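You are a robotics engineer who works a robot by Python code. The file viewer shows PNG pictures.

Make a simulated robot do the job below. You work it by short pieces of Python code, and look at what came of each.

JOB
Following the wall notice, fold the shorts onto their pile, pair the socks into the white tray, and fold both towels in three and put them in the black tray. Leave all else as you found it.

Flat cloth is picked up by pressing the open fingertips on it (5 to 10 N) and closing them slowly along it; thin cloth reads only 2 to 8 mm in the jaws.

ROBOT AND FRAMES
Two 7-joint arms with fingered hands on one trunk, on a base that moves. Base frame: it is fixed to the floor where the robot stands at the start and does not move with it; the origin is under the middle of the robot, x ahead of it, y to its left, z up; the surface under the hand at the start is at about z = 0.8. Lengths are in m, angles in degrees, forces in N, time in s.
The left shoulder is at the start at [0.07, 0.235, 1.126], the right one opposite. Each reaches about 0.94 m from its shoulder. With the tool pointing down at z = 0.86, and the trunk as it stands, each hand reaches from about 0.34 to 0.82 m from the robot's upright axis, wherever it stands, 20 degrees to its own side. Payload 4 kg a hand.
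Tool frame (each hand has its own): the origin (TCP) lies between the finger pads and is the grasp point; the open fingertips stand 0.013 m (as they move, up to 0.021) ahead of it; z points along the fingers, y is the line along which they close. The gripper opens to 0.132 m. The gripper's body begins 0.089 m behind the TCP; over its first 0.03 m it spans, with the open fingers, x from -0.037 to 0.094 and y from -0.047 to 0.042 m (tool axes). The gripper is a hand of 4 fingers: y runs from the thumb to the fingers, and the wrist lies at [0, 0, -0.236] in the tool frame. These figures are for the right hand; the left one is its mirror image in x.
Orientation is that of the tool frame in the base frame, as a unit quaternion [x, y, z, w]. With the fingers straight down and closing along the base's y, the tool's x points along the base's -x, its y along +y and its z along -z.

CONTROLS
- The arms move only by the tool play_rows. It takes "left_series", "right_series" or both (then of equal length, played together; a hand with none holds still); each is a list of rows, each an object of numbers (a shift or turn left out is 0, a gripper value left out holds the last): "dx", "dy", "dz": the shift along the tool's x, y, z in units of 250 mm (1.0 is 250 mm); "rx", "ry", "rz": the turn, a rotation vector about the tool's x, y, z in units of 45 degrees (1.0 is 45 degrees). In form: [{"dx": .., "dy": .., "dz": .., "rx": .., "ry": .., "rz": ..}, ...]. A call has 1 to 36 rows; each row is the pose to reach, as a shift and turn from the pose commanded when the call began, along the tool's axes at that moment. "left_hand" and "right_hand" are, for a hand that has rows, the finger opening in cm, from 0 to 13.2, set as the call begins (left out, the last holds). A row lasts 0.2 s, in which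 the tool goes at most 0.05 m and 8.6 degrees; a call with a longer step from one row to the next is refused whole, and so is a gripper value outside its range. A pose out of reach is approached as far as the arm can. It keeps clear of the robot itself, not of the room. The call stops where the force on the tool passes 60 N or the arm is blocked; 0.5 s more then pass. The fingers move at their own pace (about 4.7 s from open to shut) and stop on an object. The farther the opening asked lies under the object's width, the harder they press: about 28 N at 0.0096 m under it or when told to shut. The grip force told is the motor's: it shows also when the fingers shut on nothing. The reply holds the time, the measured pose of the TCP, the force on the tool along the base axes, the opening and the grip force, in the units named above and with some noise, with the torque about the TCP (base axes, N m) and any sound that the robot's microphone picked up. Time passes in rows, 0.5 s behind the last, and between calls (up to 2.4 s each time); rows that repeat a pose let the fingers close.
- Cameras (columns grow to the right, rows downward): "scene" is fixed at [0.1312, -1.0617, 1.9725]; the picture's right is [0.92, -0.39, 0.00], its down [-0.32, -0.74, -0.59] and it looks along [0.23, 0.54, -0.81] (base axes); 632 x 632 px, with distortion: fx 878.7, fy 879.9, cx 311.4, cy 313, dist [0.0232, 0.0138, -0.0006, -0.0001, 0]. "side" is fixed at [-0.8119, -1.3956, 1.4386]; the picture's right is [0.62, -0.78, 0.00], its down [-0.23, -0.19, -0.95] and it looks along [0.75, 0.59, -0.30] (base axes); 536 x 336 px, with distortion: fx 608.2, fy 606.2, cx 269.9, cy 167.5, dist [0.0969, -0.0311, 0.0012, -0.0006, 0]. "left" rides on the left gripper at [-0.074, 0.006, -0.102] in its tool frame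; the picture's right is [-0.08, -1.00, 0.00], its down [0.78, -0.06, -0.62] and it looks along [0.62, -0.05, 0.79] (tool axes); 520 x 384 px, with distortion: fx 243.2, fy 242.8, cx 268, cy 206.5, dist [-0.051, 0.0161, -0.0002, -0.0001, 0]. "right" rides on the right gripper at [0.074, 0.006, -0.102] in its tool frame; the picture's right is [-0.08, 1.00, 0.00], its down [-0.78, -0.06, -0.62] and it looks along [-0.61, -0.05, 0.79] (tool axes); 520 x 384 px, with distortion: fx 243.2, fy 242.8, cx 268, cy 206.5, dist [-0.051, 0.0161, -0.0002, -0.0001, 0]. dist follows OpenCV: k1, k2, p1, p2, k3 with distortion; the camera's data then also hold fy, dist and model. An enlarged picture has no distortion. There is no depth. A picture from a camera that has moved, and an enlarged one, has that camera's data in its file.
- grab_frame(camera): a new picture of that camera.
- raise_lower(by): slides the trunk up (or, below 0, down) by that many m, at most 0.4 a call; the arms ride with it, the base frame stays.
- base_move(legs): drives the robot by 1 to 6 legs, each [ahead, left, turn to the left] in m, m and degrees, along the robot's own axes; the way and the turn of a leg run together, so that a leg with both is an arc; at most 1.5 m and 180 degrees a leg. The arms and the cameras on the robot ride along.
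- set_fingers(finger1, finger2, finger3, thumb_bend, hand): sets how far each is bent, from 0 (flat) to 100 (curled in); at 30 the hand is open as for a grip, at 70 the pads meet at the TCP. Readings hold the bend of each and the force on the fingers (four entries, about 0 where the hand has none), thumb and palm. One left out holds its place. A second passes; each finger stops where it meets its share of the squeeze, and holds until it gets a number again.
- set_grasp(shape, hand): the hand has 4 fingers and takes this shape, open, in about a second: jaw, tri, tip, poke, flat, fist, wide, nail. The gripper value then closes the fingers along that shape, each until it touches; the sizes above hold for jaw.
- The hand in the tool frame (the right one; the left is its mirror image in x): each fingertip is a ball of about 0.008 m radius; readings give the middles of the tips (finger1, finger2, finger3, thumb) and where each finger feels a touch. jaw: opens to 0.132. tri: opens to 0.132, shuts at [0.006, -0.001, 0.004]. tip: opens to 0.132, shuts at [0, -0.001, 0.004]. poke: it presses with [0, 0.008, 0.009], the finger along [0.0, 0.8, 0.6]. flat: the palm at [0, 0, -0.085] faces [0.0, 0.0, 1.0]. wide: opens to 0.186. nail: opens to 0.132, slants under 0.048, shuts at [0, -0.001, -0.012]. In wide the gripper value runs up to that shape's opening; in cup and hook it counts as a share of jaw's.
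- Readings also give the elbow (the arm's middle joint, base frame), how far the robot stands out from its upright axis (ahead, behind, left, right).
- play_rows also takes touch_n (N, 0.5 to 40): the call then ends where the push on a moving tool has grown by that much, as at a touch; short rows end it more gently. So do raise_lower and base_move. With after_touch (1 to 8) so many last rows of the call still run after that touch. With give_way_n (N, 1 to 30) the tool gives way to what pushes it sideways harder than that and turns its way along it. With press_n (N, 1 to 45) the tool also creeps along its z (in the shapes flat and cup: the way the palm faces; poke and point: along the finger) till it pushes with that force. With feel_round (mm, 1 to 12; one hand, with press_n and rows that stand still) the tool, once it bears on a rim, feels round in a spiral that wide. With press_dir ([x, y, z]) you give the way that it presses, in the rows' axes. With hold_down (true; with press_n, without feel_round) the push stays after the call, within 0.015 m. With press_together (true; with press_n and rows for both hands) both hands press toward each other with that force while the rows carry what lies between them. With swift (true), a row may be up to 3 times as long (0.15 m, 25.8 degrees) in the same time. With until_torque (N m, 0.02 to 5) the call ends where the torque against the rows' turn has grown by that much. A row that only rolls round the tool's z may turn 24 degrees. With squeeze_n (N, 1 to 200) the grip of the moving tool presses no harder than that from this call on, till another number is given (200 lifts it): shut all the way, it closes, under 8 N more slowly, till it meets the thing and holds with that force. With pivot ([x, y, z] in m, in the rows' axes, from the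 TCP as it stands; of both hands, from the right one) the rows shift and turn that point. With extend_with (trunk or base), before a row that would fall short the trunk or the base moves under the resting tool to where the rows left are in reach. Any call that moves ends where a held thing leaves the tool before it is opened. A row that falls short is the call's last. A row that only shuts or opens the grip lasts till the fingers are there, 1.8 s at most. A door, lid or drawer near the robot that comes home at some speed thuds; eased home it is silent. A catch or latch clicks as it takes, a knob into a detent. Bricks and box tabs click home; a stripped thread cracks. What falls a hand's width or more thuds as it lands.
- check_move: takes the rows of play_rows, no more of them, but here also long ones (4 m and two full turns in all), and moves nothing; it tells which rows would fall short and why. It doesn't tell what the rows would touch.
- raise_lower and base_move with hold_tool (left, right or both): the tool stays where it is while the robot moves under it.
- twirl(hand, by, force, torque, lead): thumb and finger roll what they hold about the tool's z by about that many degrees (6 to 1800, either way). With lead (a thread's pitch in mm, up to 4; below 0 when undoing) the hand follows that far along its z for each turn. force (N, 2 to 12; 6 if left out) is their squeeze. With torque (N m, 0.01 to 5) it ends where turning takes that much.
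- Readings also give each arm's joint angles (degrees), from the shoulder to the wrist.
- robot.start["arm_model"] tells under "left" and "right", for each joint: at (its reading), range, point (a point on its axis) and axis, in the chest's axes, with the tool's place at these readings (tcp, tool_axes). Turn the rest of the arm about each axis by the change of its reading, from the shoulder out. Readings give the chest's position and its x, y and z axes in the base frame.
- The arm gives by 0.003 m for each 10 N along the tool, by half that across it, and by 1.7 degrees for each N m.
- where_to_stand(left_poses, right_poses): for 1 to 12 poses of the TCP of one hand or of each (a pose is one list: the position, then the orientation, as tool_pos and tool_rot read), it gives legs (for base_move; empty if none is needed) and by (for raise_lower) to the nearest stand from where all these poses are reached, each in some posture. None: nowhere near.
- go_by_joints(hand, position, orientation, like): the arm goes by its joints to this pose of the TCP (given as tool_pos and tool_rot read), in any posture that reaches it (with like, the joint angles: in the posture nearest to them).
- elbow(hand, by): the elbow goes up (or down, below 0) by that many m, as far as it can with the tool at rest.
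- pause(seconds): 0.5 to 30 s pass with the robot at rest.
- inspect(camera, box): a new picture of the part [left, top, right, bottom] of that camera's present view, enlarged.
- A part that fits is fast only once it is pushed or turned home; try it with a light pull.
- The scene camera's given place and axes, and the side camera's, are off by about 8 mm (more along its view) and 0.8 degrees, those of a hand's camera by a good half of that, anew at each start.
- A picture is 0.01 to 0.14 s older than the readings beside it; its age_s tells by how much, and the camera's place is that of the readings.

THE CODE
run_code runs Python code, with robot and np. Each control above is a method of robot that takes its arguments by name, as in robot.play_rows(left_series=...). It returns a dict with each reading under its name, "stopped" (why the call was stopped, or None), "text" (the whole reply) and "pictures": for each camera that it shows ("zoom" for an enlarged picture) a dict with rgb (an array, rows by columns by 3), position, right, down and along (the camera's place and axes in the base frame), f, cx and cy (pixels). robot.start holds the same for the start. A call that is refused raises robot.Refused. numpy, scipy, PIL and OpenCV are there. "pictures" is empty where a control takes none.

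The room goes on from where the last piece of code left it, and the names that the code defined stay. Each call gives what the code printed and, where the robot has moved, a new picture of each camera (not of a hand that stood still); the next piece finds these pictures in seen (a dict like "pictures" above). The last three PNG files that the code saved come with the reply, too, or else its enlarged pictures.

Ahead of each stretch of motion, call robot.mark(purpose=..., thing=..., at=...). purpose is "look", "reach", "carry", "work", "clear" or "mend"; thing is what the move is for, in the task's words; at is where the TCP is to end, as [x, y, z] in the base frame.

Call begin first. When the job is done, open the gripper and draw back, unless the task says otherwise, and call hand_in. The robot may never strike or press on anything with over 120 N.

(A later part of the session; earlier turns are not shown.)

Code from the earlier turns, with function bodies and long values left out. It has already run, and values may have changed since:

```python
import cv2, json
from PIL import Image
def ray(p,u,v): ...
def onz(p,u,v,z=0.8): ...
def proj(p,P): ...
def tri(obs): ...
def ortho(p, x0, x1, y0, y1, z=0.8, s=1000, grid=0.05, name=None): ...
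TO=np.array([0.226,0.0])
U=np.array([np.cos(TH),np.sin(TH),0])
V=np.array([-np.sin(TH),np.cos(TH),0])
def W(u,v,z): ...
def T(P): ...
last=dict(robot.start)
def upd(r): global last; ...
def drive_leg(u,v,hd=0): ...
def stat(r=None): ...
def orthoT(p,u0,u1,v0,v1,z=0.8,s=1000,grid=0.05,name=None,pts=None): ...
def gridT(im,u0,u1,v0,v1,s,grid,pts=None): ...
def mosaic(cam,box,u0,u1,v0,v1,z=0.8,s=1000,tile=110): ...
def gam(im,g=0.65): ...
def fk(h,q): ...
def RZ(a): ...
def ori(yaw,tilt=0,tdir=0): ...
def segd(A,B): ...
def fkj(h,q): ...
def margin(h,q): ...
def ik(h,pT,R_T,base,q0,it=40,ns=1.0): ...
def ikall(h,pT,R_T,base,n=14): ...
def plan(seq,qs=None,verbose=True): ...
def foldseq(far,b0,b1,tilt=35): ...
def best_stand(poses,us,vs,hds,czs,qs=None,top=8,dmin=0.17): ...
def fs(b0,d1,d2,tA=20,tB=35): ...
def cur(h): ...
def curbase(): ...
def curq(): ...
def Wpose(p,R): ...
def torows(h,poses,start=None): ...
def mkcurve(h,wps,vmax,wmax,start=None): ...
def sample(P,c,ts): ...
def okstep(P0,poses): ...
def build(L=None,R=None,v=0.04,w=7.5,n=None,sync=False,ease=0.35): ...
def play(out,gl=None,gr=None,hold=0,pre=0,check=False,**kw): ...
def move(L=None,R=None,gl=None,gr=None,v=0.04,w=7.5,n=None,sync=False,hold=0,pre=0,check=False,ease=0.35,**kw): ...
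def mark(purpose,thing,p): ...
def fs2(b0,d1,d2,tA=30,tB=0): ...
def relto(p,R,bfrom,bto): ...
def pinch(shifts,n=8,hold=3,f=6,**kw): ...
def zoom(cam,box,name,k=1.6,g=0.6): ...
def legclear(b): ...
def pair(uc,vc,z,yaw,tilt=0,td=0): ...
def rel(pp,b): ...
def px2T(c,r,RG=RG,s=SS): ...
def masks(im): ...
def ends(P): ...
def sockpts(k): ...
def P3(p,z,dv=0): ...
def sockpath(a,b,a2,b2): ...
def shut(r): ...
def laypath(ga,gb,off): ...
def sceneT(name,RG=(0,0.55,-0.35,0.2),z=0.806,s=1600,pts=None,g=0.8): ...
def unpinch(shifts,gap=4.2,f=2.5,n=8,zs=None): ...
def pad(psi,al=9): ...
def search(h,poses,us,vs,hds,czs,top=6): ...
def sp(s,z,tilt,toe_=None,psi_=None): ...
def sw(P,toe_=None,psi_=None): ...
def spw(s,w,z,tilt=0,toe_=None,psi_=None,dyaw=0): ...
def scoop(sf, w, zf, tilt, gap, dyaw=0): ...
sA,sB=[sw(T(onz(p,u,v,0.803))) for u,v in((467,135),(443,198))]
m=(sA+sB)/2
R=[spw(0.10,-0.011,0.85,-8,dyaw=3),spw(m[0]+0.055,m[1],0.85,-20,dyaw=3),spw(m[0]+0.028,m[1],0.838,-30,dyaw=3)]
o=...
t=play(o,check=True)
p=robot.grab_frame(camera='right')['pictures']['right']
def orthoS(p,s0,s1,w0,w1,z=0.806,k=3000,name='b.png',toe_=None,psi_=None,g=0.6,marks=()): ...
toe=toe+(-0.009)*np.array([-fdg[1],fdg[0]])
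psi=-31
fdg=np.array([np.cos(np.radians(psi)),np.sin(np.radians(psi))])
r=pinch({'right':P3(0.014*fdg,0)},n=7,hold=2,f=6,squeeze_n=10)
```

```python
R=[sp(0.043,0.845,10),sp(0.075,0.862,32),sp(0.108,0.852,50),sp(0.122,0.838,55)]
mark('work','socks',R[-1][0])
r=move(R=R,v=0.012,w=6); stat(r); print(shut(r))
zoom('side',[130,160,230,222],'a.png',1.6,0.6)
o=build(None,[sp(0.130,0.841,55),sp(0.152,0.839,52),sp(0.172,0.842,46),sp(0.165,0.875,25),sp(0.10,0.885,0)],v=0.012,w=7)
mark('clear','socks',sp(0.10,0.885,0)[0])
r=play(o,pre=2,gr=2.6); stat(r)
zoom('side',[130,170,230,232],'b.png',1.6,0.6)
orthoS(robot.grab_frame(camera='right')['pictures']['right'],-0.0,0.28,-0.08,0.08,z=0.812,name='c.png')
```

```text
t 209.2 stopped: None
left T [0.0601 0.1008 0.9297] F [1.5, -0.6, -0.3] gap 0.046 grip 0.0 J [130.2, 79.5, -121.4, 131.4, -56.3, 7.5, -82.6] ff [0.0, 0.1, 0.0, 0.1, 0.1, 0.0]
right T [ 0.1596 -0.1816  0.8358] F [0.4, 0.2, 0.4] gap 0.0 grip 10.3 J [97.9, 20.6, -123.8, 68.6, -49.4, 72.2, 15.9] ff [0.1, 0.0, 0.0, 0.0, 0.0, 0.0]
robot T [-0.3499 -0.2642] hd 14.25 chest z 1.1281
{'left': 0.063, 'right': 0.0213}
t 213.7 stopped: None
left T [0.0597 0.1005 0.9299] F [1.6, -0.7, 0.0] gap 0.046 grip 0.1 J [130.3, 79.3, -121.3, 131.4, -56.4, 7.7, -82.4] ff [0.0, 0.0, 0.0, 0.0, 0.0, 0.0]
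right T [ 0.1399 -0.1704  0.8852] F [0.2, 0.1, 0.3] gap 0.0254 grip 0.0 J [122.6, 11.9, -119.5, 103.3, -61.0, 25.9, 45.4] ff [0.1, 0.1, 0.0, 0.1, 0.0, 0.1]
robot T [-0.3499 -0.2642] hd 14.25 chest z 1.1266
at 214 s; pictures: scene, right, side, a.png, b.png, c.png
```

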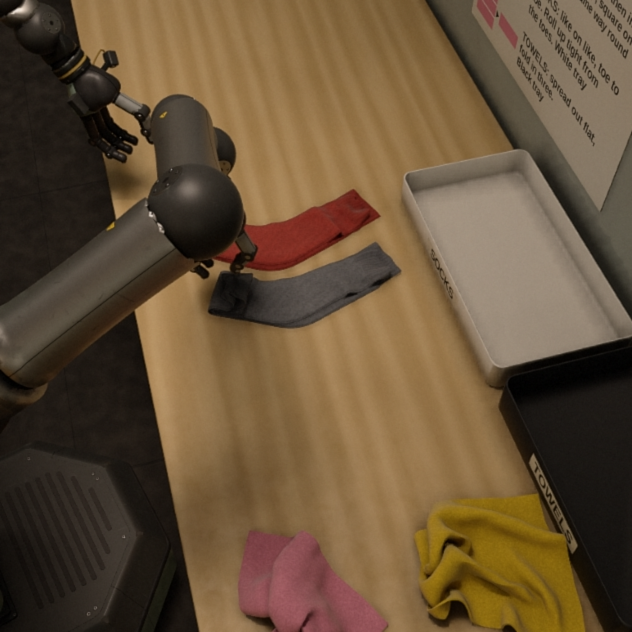

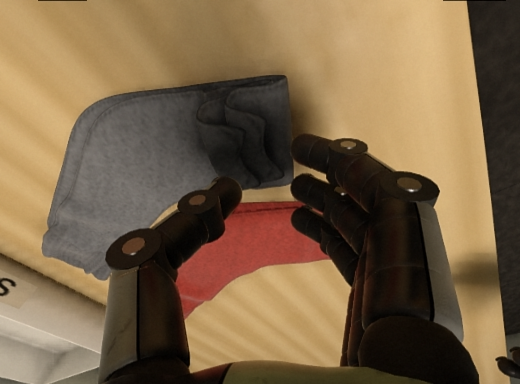

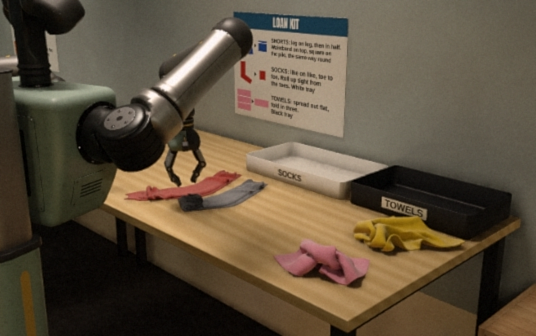

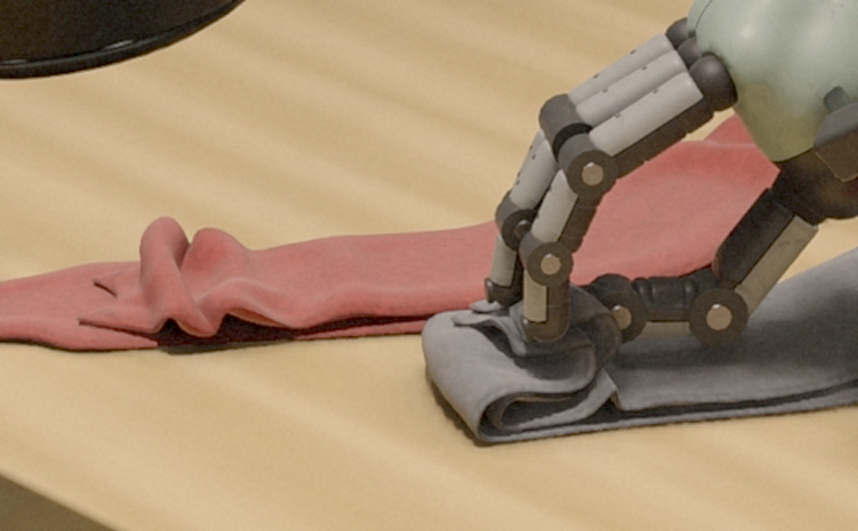

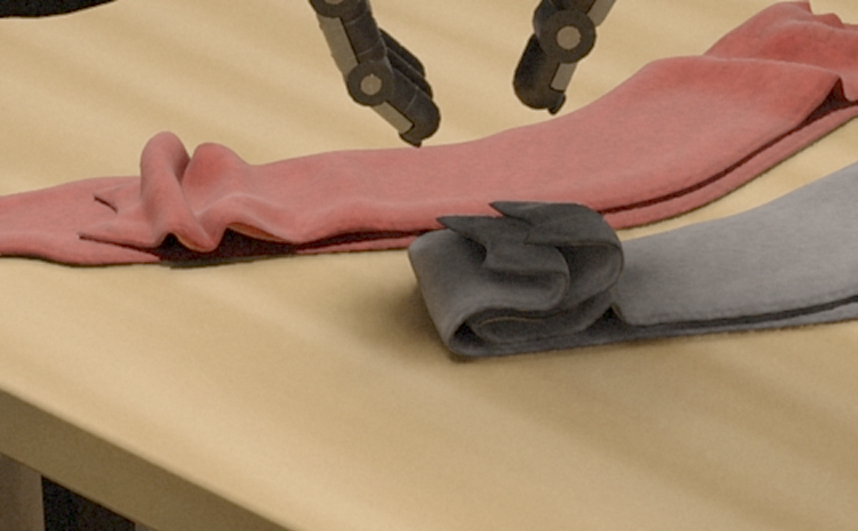

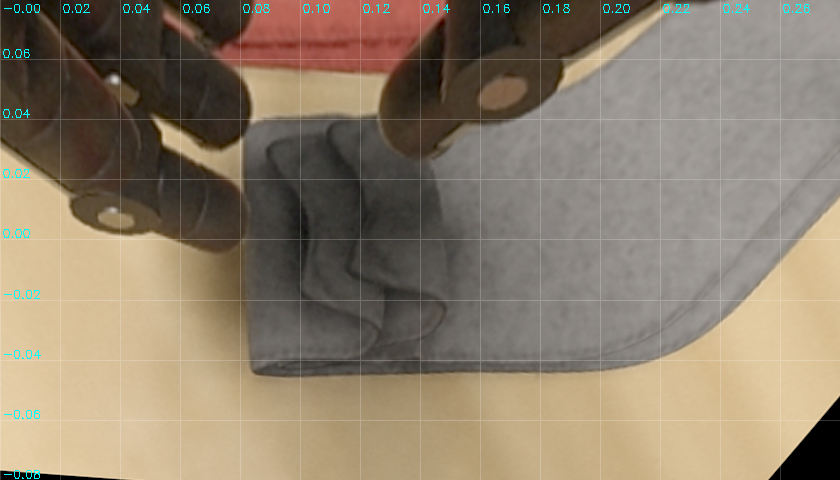

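```python
mark('reach','socks',sp(0.112,0.818,-6)[0])
r=move(R=[sp(0.112,0.868,-4),sp(0.112,0.85,-6)],gr=7.6,v=0.012,n=9)
r=move(R=[sp(0.112,0.8185,-6)],v=0.01); stat(r)
zoom('side',[140,170,240,232],'a.png',1.4,0.6)
mark('work','socks',sp(0.135,0.82,0)[0])
n=11; out=[sp(0.112+0.022*min(1,(i+1)/n),0.8185+0.002*min(1,(i+1)/n),-6) for i in range(n+2)]
r=play({'right':out},gr=0,squeeze_n=6); stat(r); print(shut(r))
zoom('right',[130,60,400,260],'b.png',1.4,0.6)
zoom('side',[140,170,240,232],'c.png',1.4,0.6)
```

```text
t 217.1 stopped: None
left T [0.0595 0.1006 0.9297] F [1.4, -0.8, 0.1] gap 0.046 grip 0.0 J [130.3, 79.3, -121.3, 131.4, -56.3, 7.6, -82.5] ff [0.0, 0.0, 0.0, 0.1, 0.0, 0.0]
right T [ 0.1504 -0.1764  0.8196] F [0.3, -1.0, 4.5] gap 0.0758 grip 0.0 J [117.2, 7.3, -124.2, 102.9, -59.4, 15.7, 47.0] ff [0.4, 1.0, 2.6, 0.1, 0.0, 0.1]
robot T [-0.3499 -0.2642] hd 14.25 chest z 1.1269
t 220.2 stopped: None
left T [0.0598 0.1008 0.9295] F [1.7, -0.6, -0.1] gap 0.046 grip 0.0 J [130.3, 79.3, -121.3, 131.4, -56.3, 7.6, -82.5] ff [0.0, 0.0, 0.1, 0.0, 0.0, 0.0]
right T [ 0.1696 -0.188   0.8191] F [-0.2, 0.3, 1.3] gap 0.0 grip 0.0 J [117.1, 8.8, -125.6, 101.2, -59.3, 16.1, 43.8] ff [0.0, 0.0, 0.0, 0.0, 0.0, 0.0]
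robot T [-0.3499 -0.2642] hd 14.25 chest z 1.1268
{'left': 0.063, 'right': 0.0271}
at 221 s; pictures: scene, right, side, a.png, b.png, c.png
```

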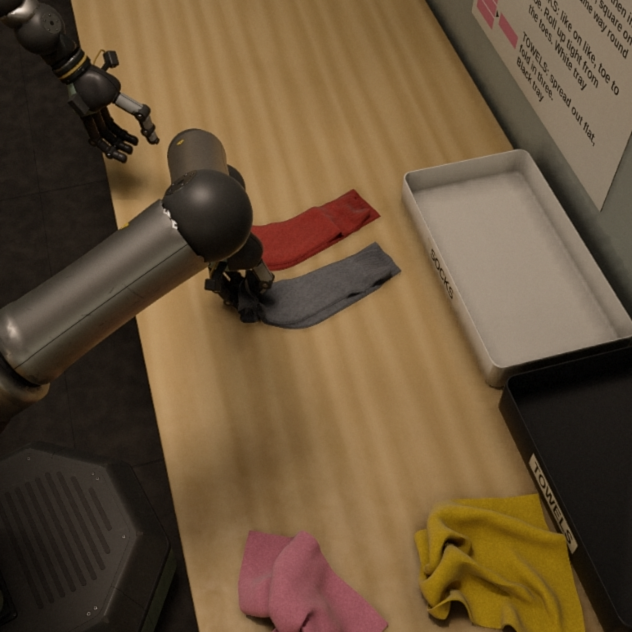

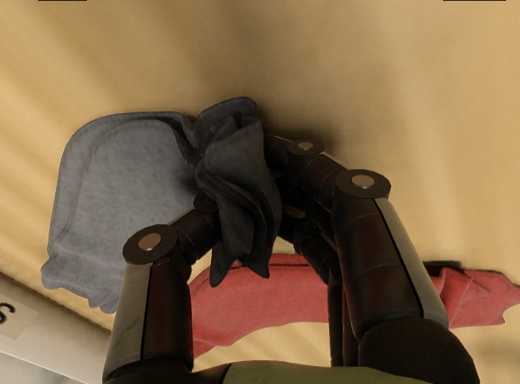

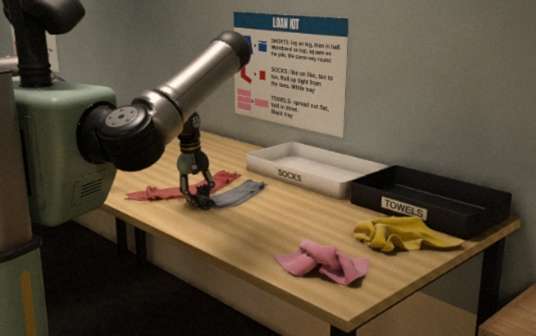

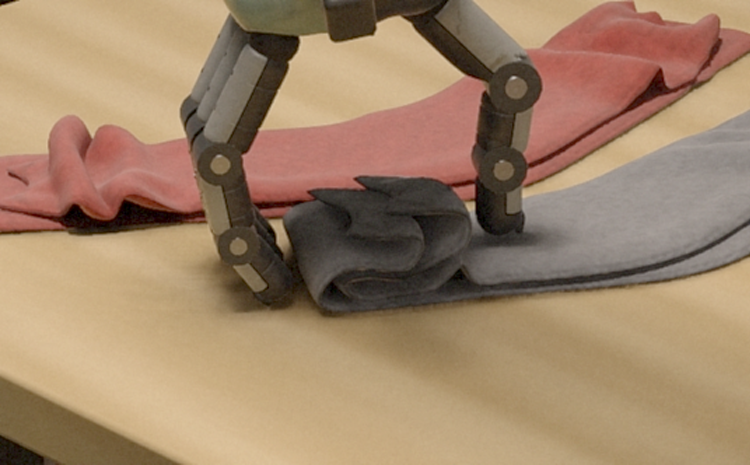

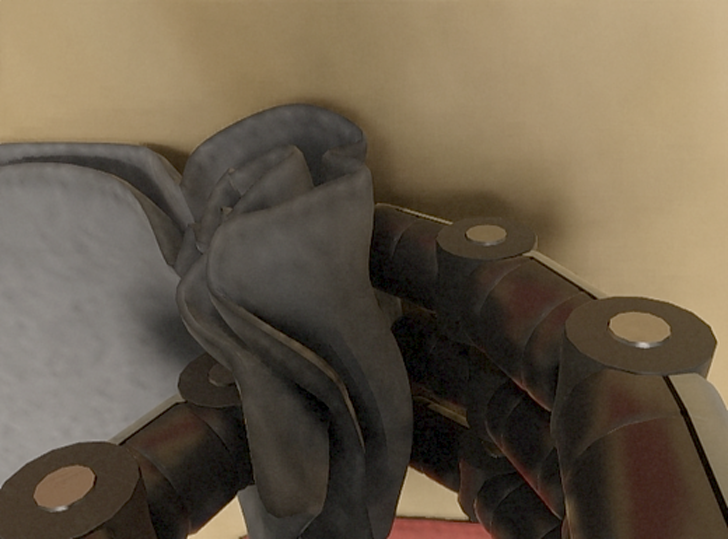

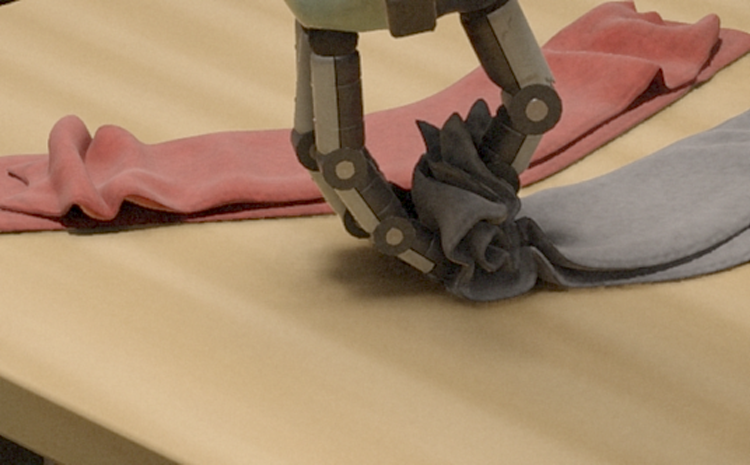

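```python
R=[spw(0.141,0,0.83,18,dyaw=4),spw(0.152,0.002,0.84,42,dyaw=10),spw(0.163,0.004,0.84,60,dyaw=15)]
print(move(R=R,check=True)[:100])
mark('work','socks',R[-1][0])
r=move(R=R,v=0.012,w=6); stat(r); print(shut(r))
zoom('side',[150,165,250,227],'a.png',1.6,0.6)
```

```text
every row is in reach
right fingertips at the last pose, as now bent (base frame): [[0.385, -0.239, 
t 224.0 stopped: None
left T [0.0599 0.1011 0.9295] F [1.4, -0.9, -0.1] gap 0.046 grip 0.1 J [130.6, 79.5, -121.1, 131.5, -56.7, 7.9, -82.3] ff [0.0, 0.0, 0.0, 0.1, 0.0, 0.0]
right T [ 0.1965 -0.1986  0.8392] F [0.1, 0.2, 0.2] gap 0.0 grip 6.2 J [96.4, 7.9, -145.8, 47.7, -10.5, 100.5, 32.3] ff [0.1, 0.0, 0.0, 0.1, 0.0, 0.0]
robot T [-0.3498 -0.2642] hd 14.25 chest z 1.1249
{'left': 0.063, 'right': 0.0256}
at 224 s; pictures: scene, right, side, a.png
```

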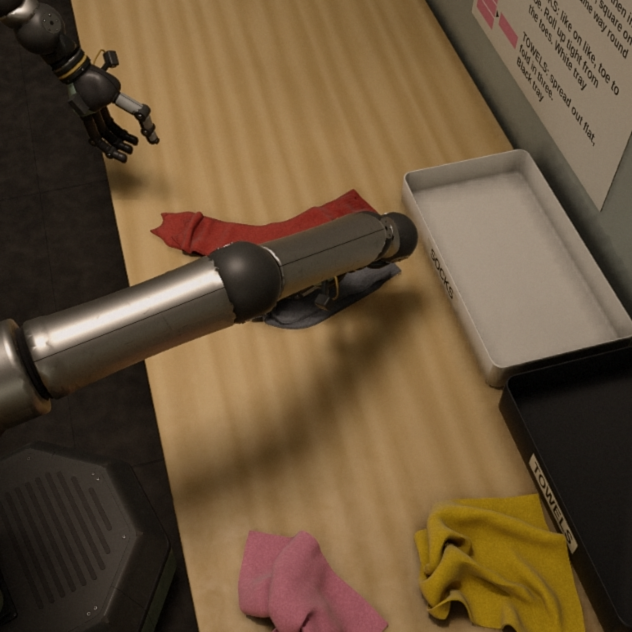

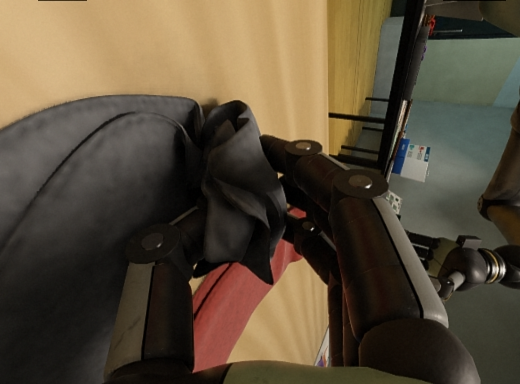

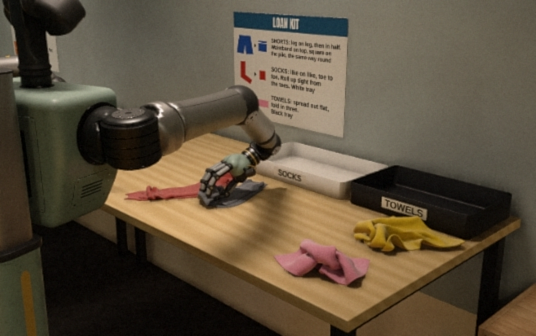

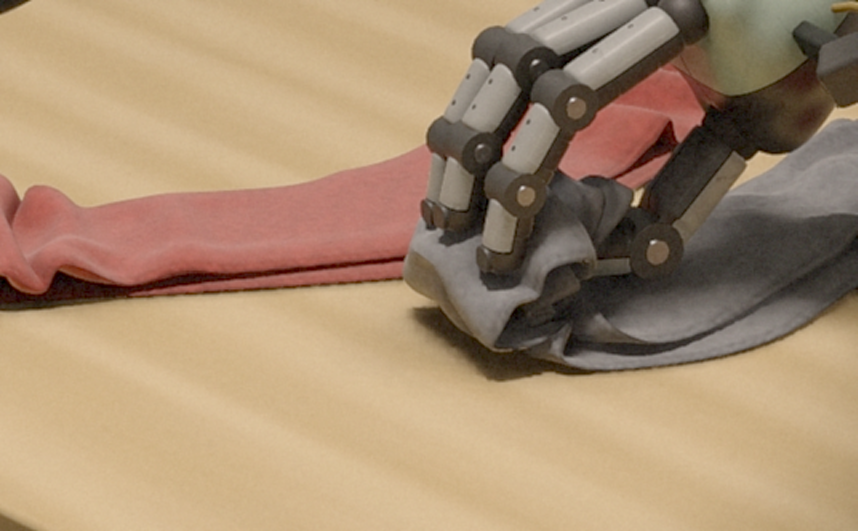

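```python
stat(); print(last['right_fingertips'])
def tipsT(h='right'):
    p,Rm=cur(h); f=np.array(last[h+'_fingertips']); return p+Rm@f[1], p+Rm@f[3]
Fc,Tc=tipsT(); print(sw(Fc),sw(Tc))
def frompts(F,Th,psi_):
    # pose from the centres of middle fingertip (behind) and thumb tip (ahead), rolling direction psi_
    d=np.array([np.cos(np.radians(psi_)),np.sin(np.radians(psi_)),0]); e=np.array(Th)-np.array(F)
    tl=np.degrees(np.arctan2(-e[2],e@d)); Rm=ori(psi_+90,tl,psi_+180)
    return ((np.array(F)+np.array(Th))/2-Rm@np.array([0,0,0.005]),Rm),np.linalg.norm(e)-0.017
def dirv(p_): return np.array([np.cos(np.radians(p_)),np.sin(np.radians(p_)),0])
def release_path(psi_,gap,zth=0.821,dF=(0.006,0.0),h='right',tmax=62):
    Fc,Tc=tipsT(h); d=dirv(psi_); D0=np.linalg.norm(Fc-Tc); D1=gap+0.017; n=int(np.ceil((D1-D0)/0.0056))+1; out=[]
    for i in range(n+1):
        k=min(1,(i+0.5)/n); Dd=D0+(D1-D0)*k; F=Fc+k*(dF[0]*d+[0,0,dF[1]])
        zt=Tc[2]+(zth-Tc[2])*k; dz=min(F[2]-zt,Dd*np.sin(np.radians(tmax)))
        out.append(frompts(F,F+d*np.sqrt(Dd**2-dz**2)-[0,0,dz],psi_)[0])
    return out
psi2=psi+15
out=release_path(psi2,0.058)
while not okstep(cur('right'),out):
    out=sample(*mkcurve('right',out,0.01,6),np.linspace(0,mkcurve('right',out,0.01,6)[1][-1],len(out)+2)[1:])
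print(len(out),play({'right':out},check=True)[:200])
mark('clear','socks',out[-1][0])
r=play({'right':out},gr=5.8); stat(r)
zoom('side',[150,165,250,227],'a.png',1.6,0.6)
```

```text
t 224.0 stopped: None
left T [0.0599 0.1011 0.9295] F [1.4, -0.9, -0.1] gap 0.046 grip 0.1 J [130.6, 79.5, -121.1, 131.5, -56.7, 7.9, -82.3] ff [0.0, 0.0, 0.0, 0.1, 0.0, 0.0]
right T [ 0.1965 -0.1986  0.8392] F [0.1, 0.2, 0.2] gap 0.0 grip 6.2 J [96.4, 7.9, -145.8, 47.7, -10.5, 100.5, 32.3] ff [0.1, 0.0, 0.0, 0.1, 0.0, 0.0]
robot T [-0.3498 -0.2642] hd 14.25 chest z 1.1249
[[0.0237, 0.0023, 0.006], [0.0, 0.0121, 0.0063], [-0.0228, 0.0054, 0.0048], [0.0005, -0.0134, 0.0045]]
[0.1515 0.0015 0.8465] [0.1656 0.0047 0.8254]
12 right hand would fall short: row 7, 8, 9, 10, 11, 12 (row 7: joint 3, 5 at its end (1 is at the shoulder); short by 0.002 m and 5.0 degrees; another posture of the arm reaches the last pose; with exte
t 226.7 stopped: None
left T [0.0596 0.1006 0.9297] F [1.7, -0.7, -0.4] gap 0.046 grip 0.1 J [128.8, 79.5, -119.7, 131.4, -56.7, 7.5, -82.6] ff [0.0, 0.0, 0.1, 0.0, 0.0, 0.1]
right T [ 0.2055 -0.1998  0.8415] F [-1.0, -0.3, 5.4] gap 0.058 grip 0.1 J [90.7, 7.7, -148.3, 37.3, 84.6, 100.7, 121.6] ff [0.1, 0.1, 0.1, 0.0, 0.0, 0.0]
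robot T [-0.3499 -0.2642] hd 14.25 chest z 1.1276
at 227 s; pictures: scene, right, side, a.png
```

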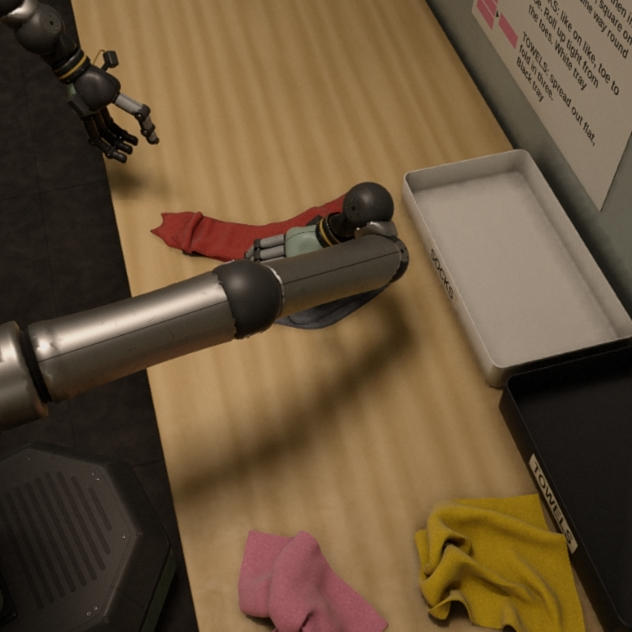

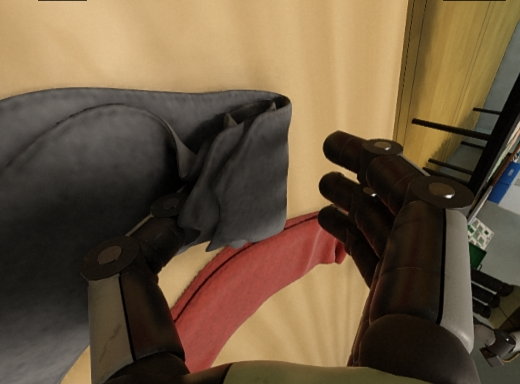

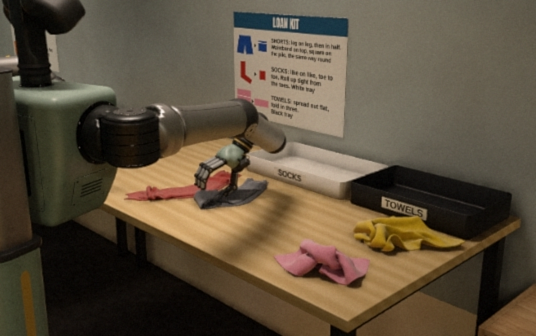

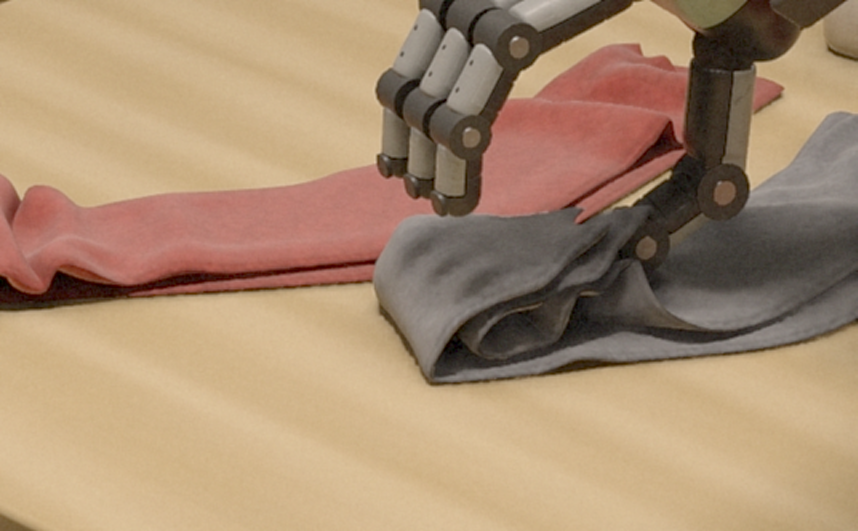

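```python
p,Rm=cur('right'); print(np.round(Rm,2)); Fc,Tc=tipsT(); print(sw(Fc),sw(Tc),T(last['right_elbow']))
d=dirv(psi2)
for nm,R in dict(up=[(p+[0,0,0.012]+0.008*d,Rm),(p+[0,0,0.07]+0.015*d,Rm)],up2=[(p+[0,0,0.015],Rm),(p+[0,0,0.08]-0.02*d,Rm)],
   untilt=[(p+[0,0,0.02]+0.01*d,Rm),(p+[0,0,0.08],ori(psi2+90,25,psi2+180)),(p+[-0.03,-0.03,0.10],ori(psi2+90))],
   side=[(p+[0,0,0.02]+0.005*d,Rm),(p+[-0.03,-0.02,0.08],ori(psi+90,55,psi+180)),(p+[-0.06,-0.03,0.10],ori(psi+90,40,psi+180)),(p+[-0.06,-0.03,0.10],ori(psi+90))]).items():
    print(nm,move(R=R,check=True,v=0.015).split('fingertips')[0])
```

```text
[[-0.27 -0.73 -0.63]
 [-0.96  0.21  0.18]
 [ 0.    0.65 -0.76]]
[ 1.403e-01 -4.000e-04  8.603e-01] [0.1977 0.0153 0.8133] [ 0.12002455 -0.4162071   1.1049    ]
up every row is in reach
right 
up2 right hand would fall short: row 6 (row 6: joint 3, 5 at its end (1 is at the shoulder); short by 0.011 m and 0.0 degrees; another posture of the arm reaches the last pose; with extend_with the robot looks for a place from which the rows are in reach)
right 
untilt right hand would fall short: row 3, 4, 5, 6, 7, 8, 9 (row 3: joint 3, 5 at its end (1 is at the shoulder); short by 0.005 m and 1.0 degrees; another posture of the arm reaches the last pose; with extend_with the robot looks for a place from which the rows are in reach)
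right 
side right hand would fall short: row 7, 8, 9, 10, 11, 12, 13, 14, 15, 16 (row 7: joint 3, 5 at its end (1 is at the shoulder); short by 0.01 m and 2.0 degrees; another posture of the arm reaches the last pose; with extend_with the robot looks for a place from which the rows are in reach)
right
at 227 s; pictures: scene, side
```

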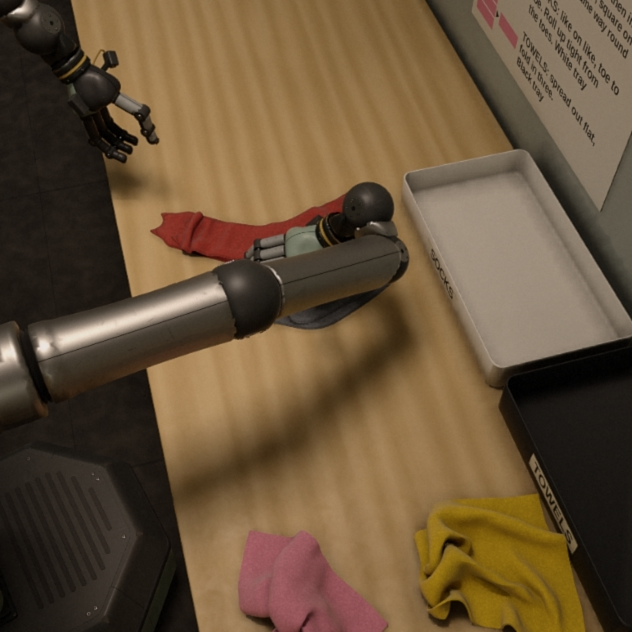

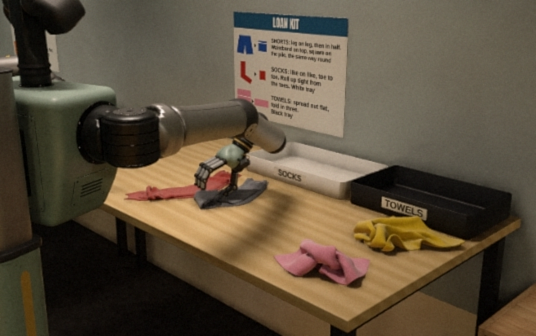

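```python
def safe(L=None,R=None,**kw):
    ck={k:kw[k] for k in('v','w','n','sync') if k in kw}
    t=move(L,R,check=True,**ck)
    if not t.startswith('every'): print('NOT RUN:',t.split('fingertips')[0]); return None
    return move(L,R,**kw)
mark('clear','socks',p+[0,0,0.1])
r=safe(R=[(p+[0,0,0.008]+0.012*d,Rm),(p+[0,0,0.025]+0.025*d,Rm),(p+[0,0,0.10]+0.03*d,Rm)],v=0.014)
if r is None: r=safe(R=[(p+[0,0,0.012]+0.008*d,Rm),(p+[0,0,0.07]+0.015*d,Rm)],v=0.014)
stat(r)
pt,Rt=spw(0.16,0,0.94,0,dyaw=15)
qg,e,er,_=ik('right',pt,Rt,curbase(),[118,12,-120,100,-62,25,35]); print(np.round(qg),e,er)
w=Wpose(pt,Rt); mark('mend','socks',pt)
try:
    r=upd(robot.go_by_joints(hand='right',position=w[:3],orientation=w[3:],like=[float(x) for x in qg])); stat(r)
except robot.Refused as e: print('refused',e)
zoom('side',[150,165,250,227],'a.png',1.6,0.6)
orthoS(robot.grab_frame(camera='right')['pictures']['right'],0.06,0.40,-0.08,0.2,z=0.812,name='c.png',k=2500)
```

```text
t 228.8 stopped: None
left T [0.0599 0.1008 0.9294] F [1.5, -0.4, -0.3] gap 0.046 grip 0.1 J [128.8, 79.6, -119.7, 131.4, -56.8, 7.6, -82.6] ff [0.1, 0.0, 0.1, 0.0, 0.0, 0.1]
right T [ 0.2337 -0.2081  0.9398] F [0.3, 0.1, 0.1] gap 0.058 grip 0.0 J [99.9, 12.6, -138.1, 42.8, 65.9, 109.7, 111.2] ff [0.0, 0.1, 0.1, 0.0, 0.0, 0.0]
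robot T [-0.3499 -0.2642] hd 14.25 chest z 1.1275
[ 129.   14. -124.   96.  -63.   35.   19.] 2.9504581591051765e-16 3.182387184807508e-14
t 232.2 stopped: None
left T [0.0599 0.1009 0.9294] F [1.6, -0.7, -0.1] gap 0.046 grip 0.0 J [128.7, 79.5, -119.7, 131.3, -56.6, 7.5, -82.7] ff [0.0, 0.0, 0.0, 0.0, 0.1, 0.0]
right T [ 0.1915 -0.2011  0.9403] F [0.2, 0.1, 0.2] gap 0.0582 grip 0.0 J [128.9, 14.1, -124.1, 96.4, -62.6, 34.8, 19.7] ff [0.1, 0.1, 0.0, 0.1, 0.0, 0.1]
robot T [-0.3499 -0.2642] hd 14.25 chest z 1.1279
at 232 s; pictures: scene, right, side, a.png, c.png
```

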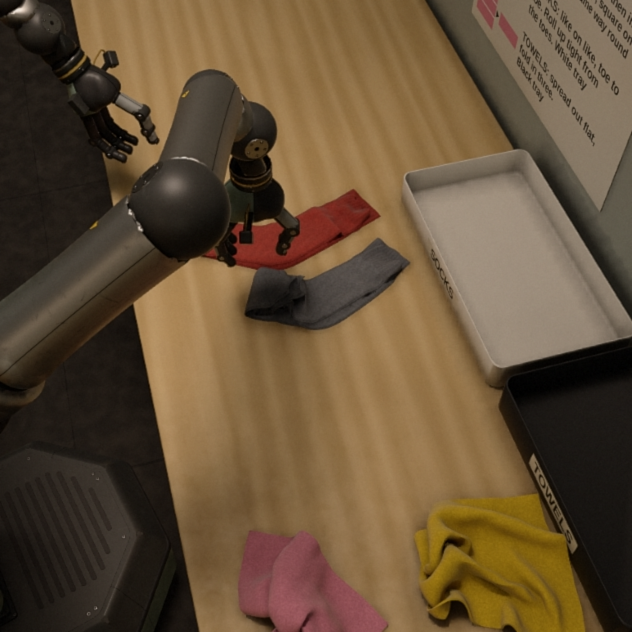

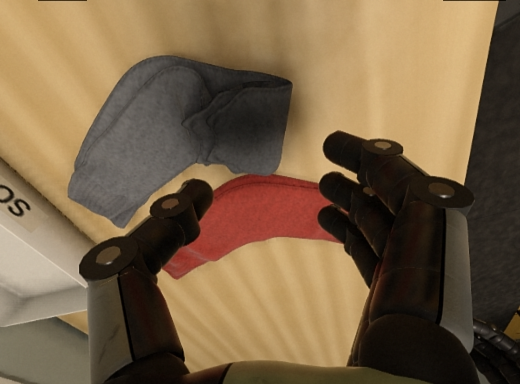

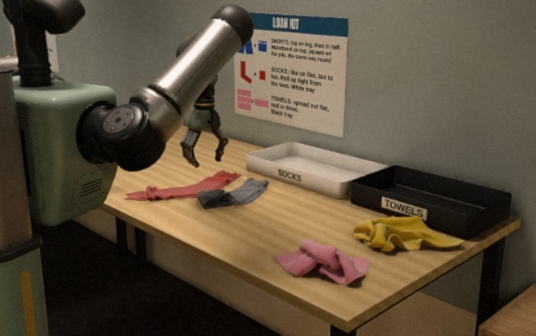

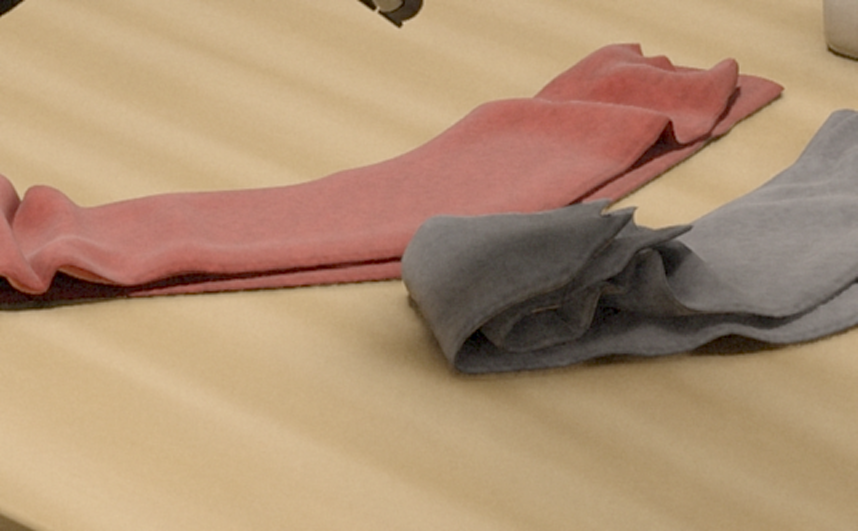

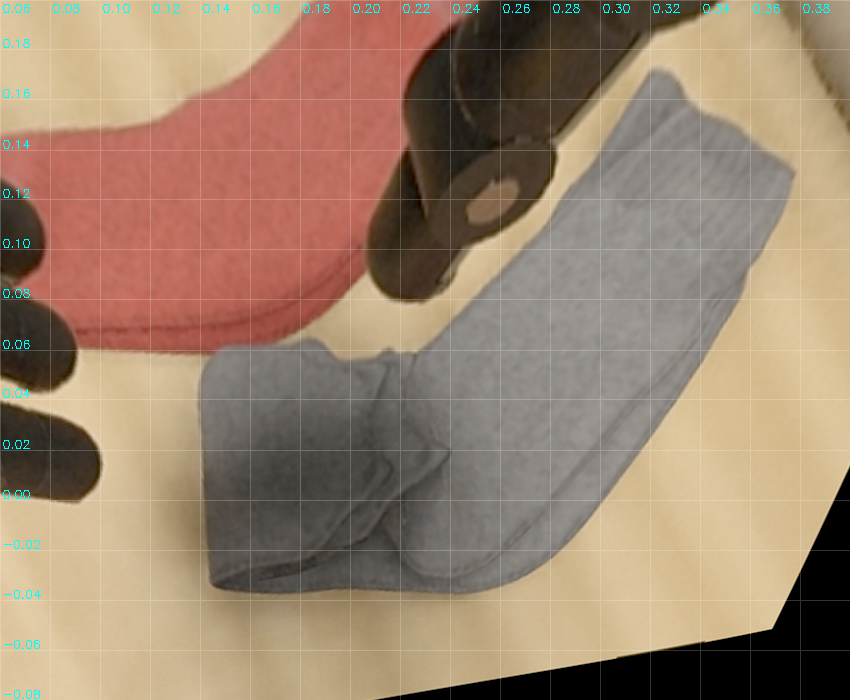

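```python
def pz(u,v,z,ps,tl): return (np.array([u,v,z]),ori(ps+90,tl,ps+180))
poses=[pz(0.2,-0.19,0.825,-29,-25),pz(0.24,-0.2,0.88,-5,10),pz(0.297,-0.203,0.85,19,50),pz(0.28,-0.21,0.83,19,-40),pz(0.40,-0.17,0.84,19,50),pz(0.38,-0.17,0.83,19,-40)]
Qs={'left':np.array([114,25,-125,90,-65,20,0.]),'right':np.array([109,25,-125,83,-65,21,10.])}
rl=search('left',poses,(-0.12,-0.17,-0.22),(-0.1,0.0,0.1),(-50,-35,-20),(1.126,1.22),top=8)
rr=search('right',poses,(-0.12,-0.17,-0.22),(-0.5,-0.4,-0.3),(25,40,55),(1.126,1.22),top=8)
```

```text
left [(6.8, (-0.17, 0.1, -50, 1.126)), (6.2, (-0.17, 0.0, -35, 1.126)), (6.1, (-0.12, 0.1, -50, 1.126)), (5.3, (-0.17, 0.0, -35, 1.22)), (5.3, (-0.17, 0.0, -50, 1.22)), (5.2, (-0.22, 0.1, -50, 1.22)), (5.1, (-0.17, 0.1, -50, 1.22)), (4.9, (-0.12, 0.0, -50, 1.22))]
right [(-24.4, (-0.12, -0.4, 55, 1.22)), (-25.5, (-0.12, -0.3, 40, 1.22)), (-28.9, (-0.12, -0.4, 55, 1.126)), (-37.5, (-0.17, -0.3, 55, 1.22)), (-42.9, (-0.12, -0.3, 55, 1.22)), (-44.9, (-0.12, -0.4, 40, 1.22)), (-50.0, (-0.12, -0.5, 55, 1.22)), (-52.7, (-0.12, -0.5, 55, 1.126))]
at 232 s; pictures: none, as the robot has not moved
```

```python
mark('reach','socks',(0.2,-0.19,0.87))
r=upd(robot.base_move(legs=[drive_leg(-0.17,0.03,-40)])); stat(r)
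bc=curbase()
def robrel(f,l,z,yaw=0): return relto((f,l,z),ori(yaw),(0,0,0),bc)
L=[pz(0.2,-0.188,0.885,-29,-20)]; R=[robrel(0.40,-0.30,1.0,70)]
r=safe(L,R,gl=4.6); stat(r)
orthoS(robot.grab_frame(camera='left')['pictures']['left'],0.06,0.40,-0.08,0.2,z=0.815,name='c.png',k=2500)
zoom('left',[130,40,420,255],'b.png',1.6,0.6)
zoom('scene',[225,225,425,345],'a.png',1.6,0.6)
```

```text
t 235.1 stopped: None
left T [ 0.3634 -0.0826  0.9303] F [0.5, -1.8, 0.0] gap 0.046 grip 0.0 J [128.7, 79.5, -119.7, 131.4, -56.7, 7.4, -82.6] ff [0.1, 0.1, 0.0, 0.0, 0.0, 0.0]
right T [ 0.1982 -0.3672  0.9402] F [0.1, -0.2, 0.2] gap 0.0582 grip 0.1 J [128.9, 14.1, -124.2, 96.4, -62.5, 34.8, 19.8] ff [0.0, 0.0, 0.0, 0.1, 0.1, 0.0]
robot T [-0.1695  0.0337] hd -39.85 chest z 1.1281
t 238.3 stopped: None
left T [ 0.2005 -0.1895  0.8843] F [0.0, -0.6, 0.7] gap 0.046 grip 0.0 J [123.0, 14.2, -110.5, 132.1, -72.0, -0.2, 35.3] ff [0.0, 0.0, 0.1, 0.0, 0.0, 0.1]
right T [-0.0514 -0.454   0.9992] F [0.1, -0.1, 0.3] gap 0.0582 grip 0.2 J [157.0, 52.3, -136.4, 127.8, -77.8, 35.0, -6.3] ff [0.0, 0.0, 0.0, 0.0, 0.1, 0.0]
robot T [-0.1695  0.0337] hd -39.85 chest z 1.1286
at 238 s; pictures: scene, right, left, side, c.png, b.png, a.png
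```

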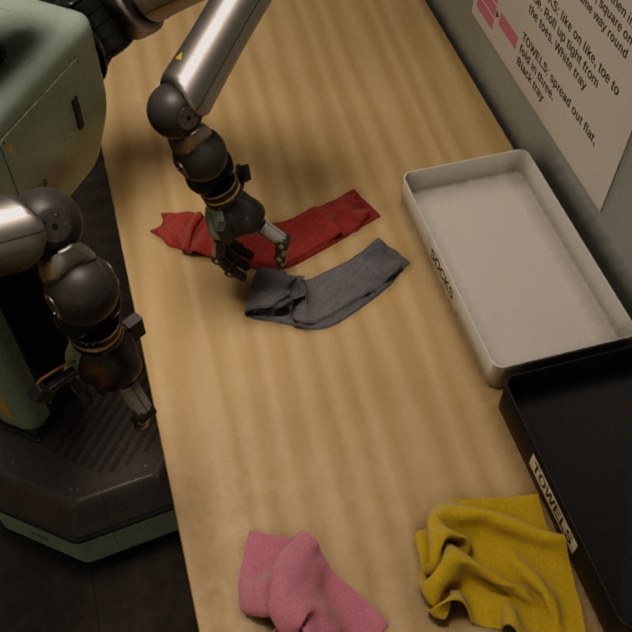

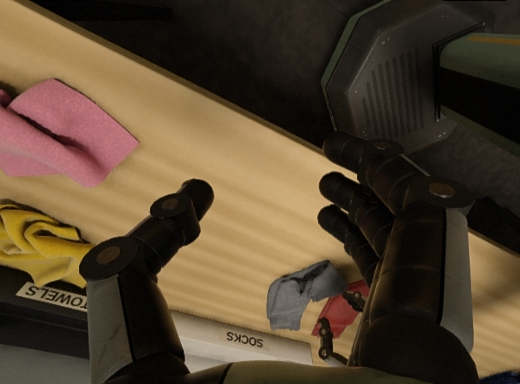

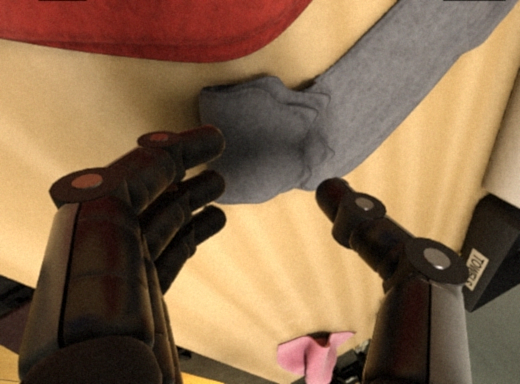

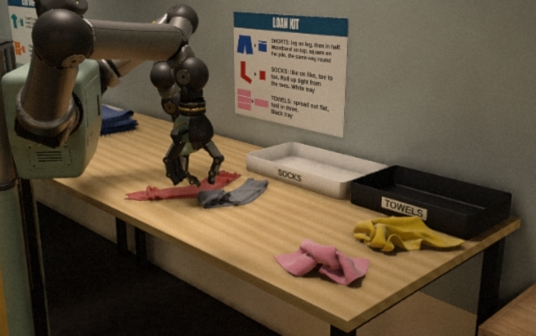

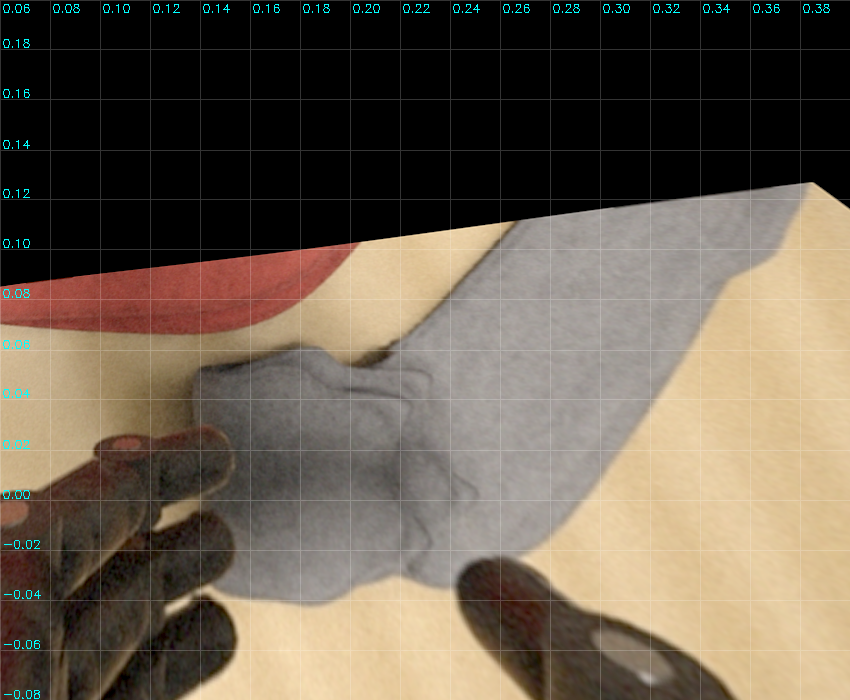

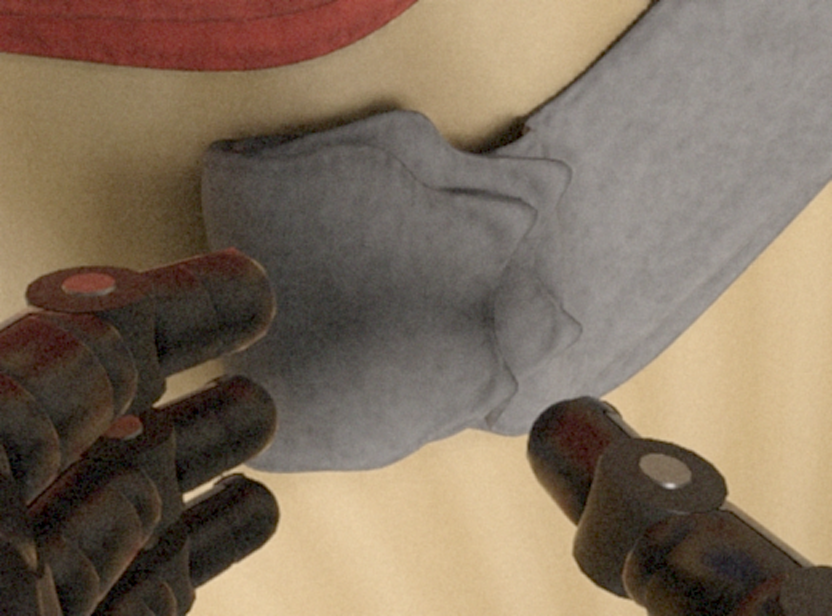

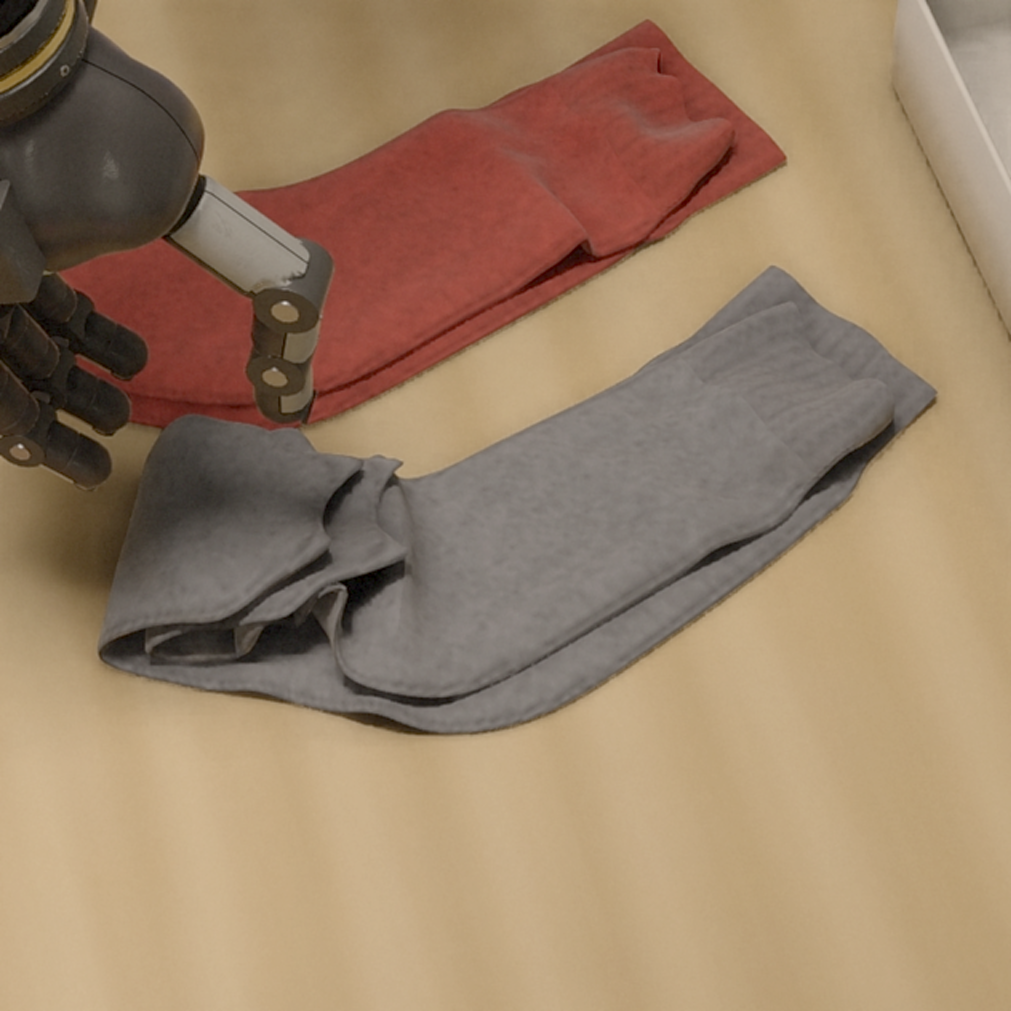

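```python
def S3(s,w,z): return spw(s,w,z)[0]
ps0=-29
g0,gap0=frompts(S3(0.126,0.01,0.811),S3(0.185,0.012,0.836),ps0); print(g0[0],gap0)
mark('reach','socks',g0[0])
r=safe([(g0[0]+[0,0,0.025],g0[1]),g0],gl=4.7,v=0.012); stat(r)
zoom('side',[170,165,270,227],'a.png',1.4,0.6)
mark('work','socks',g0[0])
p,Rm=cur('left'); dd=dirv(ps0)*0.006+[0,0,-0.004]
r=play({'left':[(p+dd*min(1,(i+1)/8),Rm) for i in range(11)]},gl=0,squeeze_n=8); stat(r); print(shut(r))
zoom('left',[130,60,400,260],'b.png',1.4,0.6)
zoom('side',[170,165,270,227],'c.png',1.4,0.6)
```

```text
[ 0.19198033 -0.18834673  0.82810416] 0.04710928169929837
t 239.8 stopped: None
left T [ 0.1921 -0.1881  0.8281] F [-0.1, -0.5, 1.0] gap 0.0468 grip 0.0 J [117.1, 7.6, -116.2, 132.4, -71.2, -11.4, 41.7] ff [0.0, 0.0, 0.1, 0.0, 0.0, 0.0]
right T [-0.0507 -0.4536  0.9993] F [0.1, -0.2, 0.3] gap 0.0582 grip 0.1 J [157.0, 52.2, -136.3, 127.8, -77.7, 35.1, -6.2] ff [0.1, 0.0, 0.1, 0.0, 0.0, 0.0]
robot T [-0.1695  0.0337] hd -39.85 chest z 1.1283
t 244.3 stopped: None
left T [ 0.1973 -0.1907  0.8242] F [-0.2, -0.6, 1.7] gap 0.0 grip 8.3 J [116.5, 8.1, -116.9, 131.5, -70.9, -12.0, 40.3] ff [0.0, 0.1, 0.0, 0.1, 0.1, 0.0]
right T [-0.0508 -0.4536  0.9993] F [-0.1, -0.3, 0.3] gap 0.0582 grip 0.1 J [157.0, 52.2, -136.3, 127.8, -77.7, 35.1, -6.2] ff [0.0, 0.0, 0.0, 0.1, 0.0, 0.0]
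robot T [-0.1695  0.0337] hd -39.85 chest z 1.1283
{'left': 0.022, 'right': 0.0773}
at 244 s; pictures: scene, left, side, a.png, b.png, c.png
```

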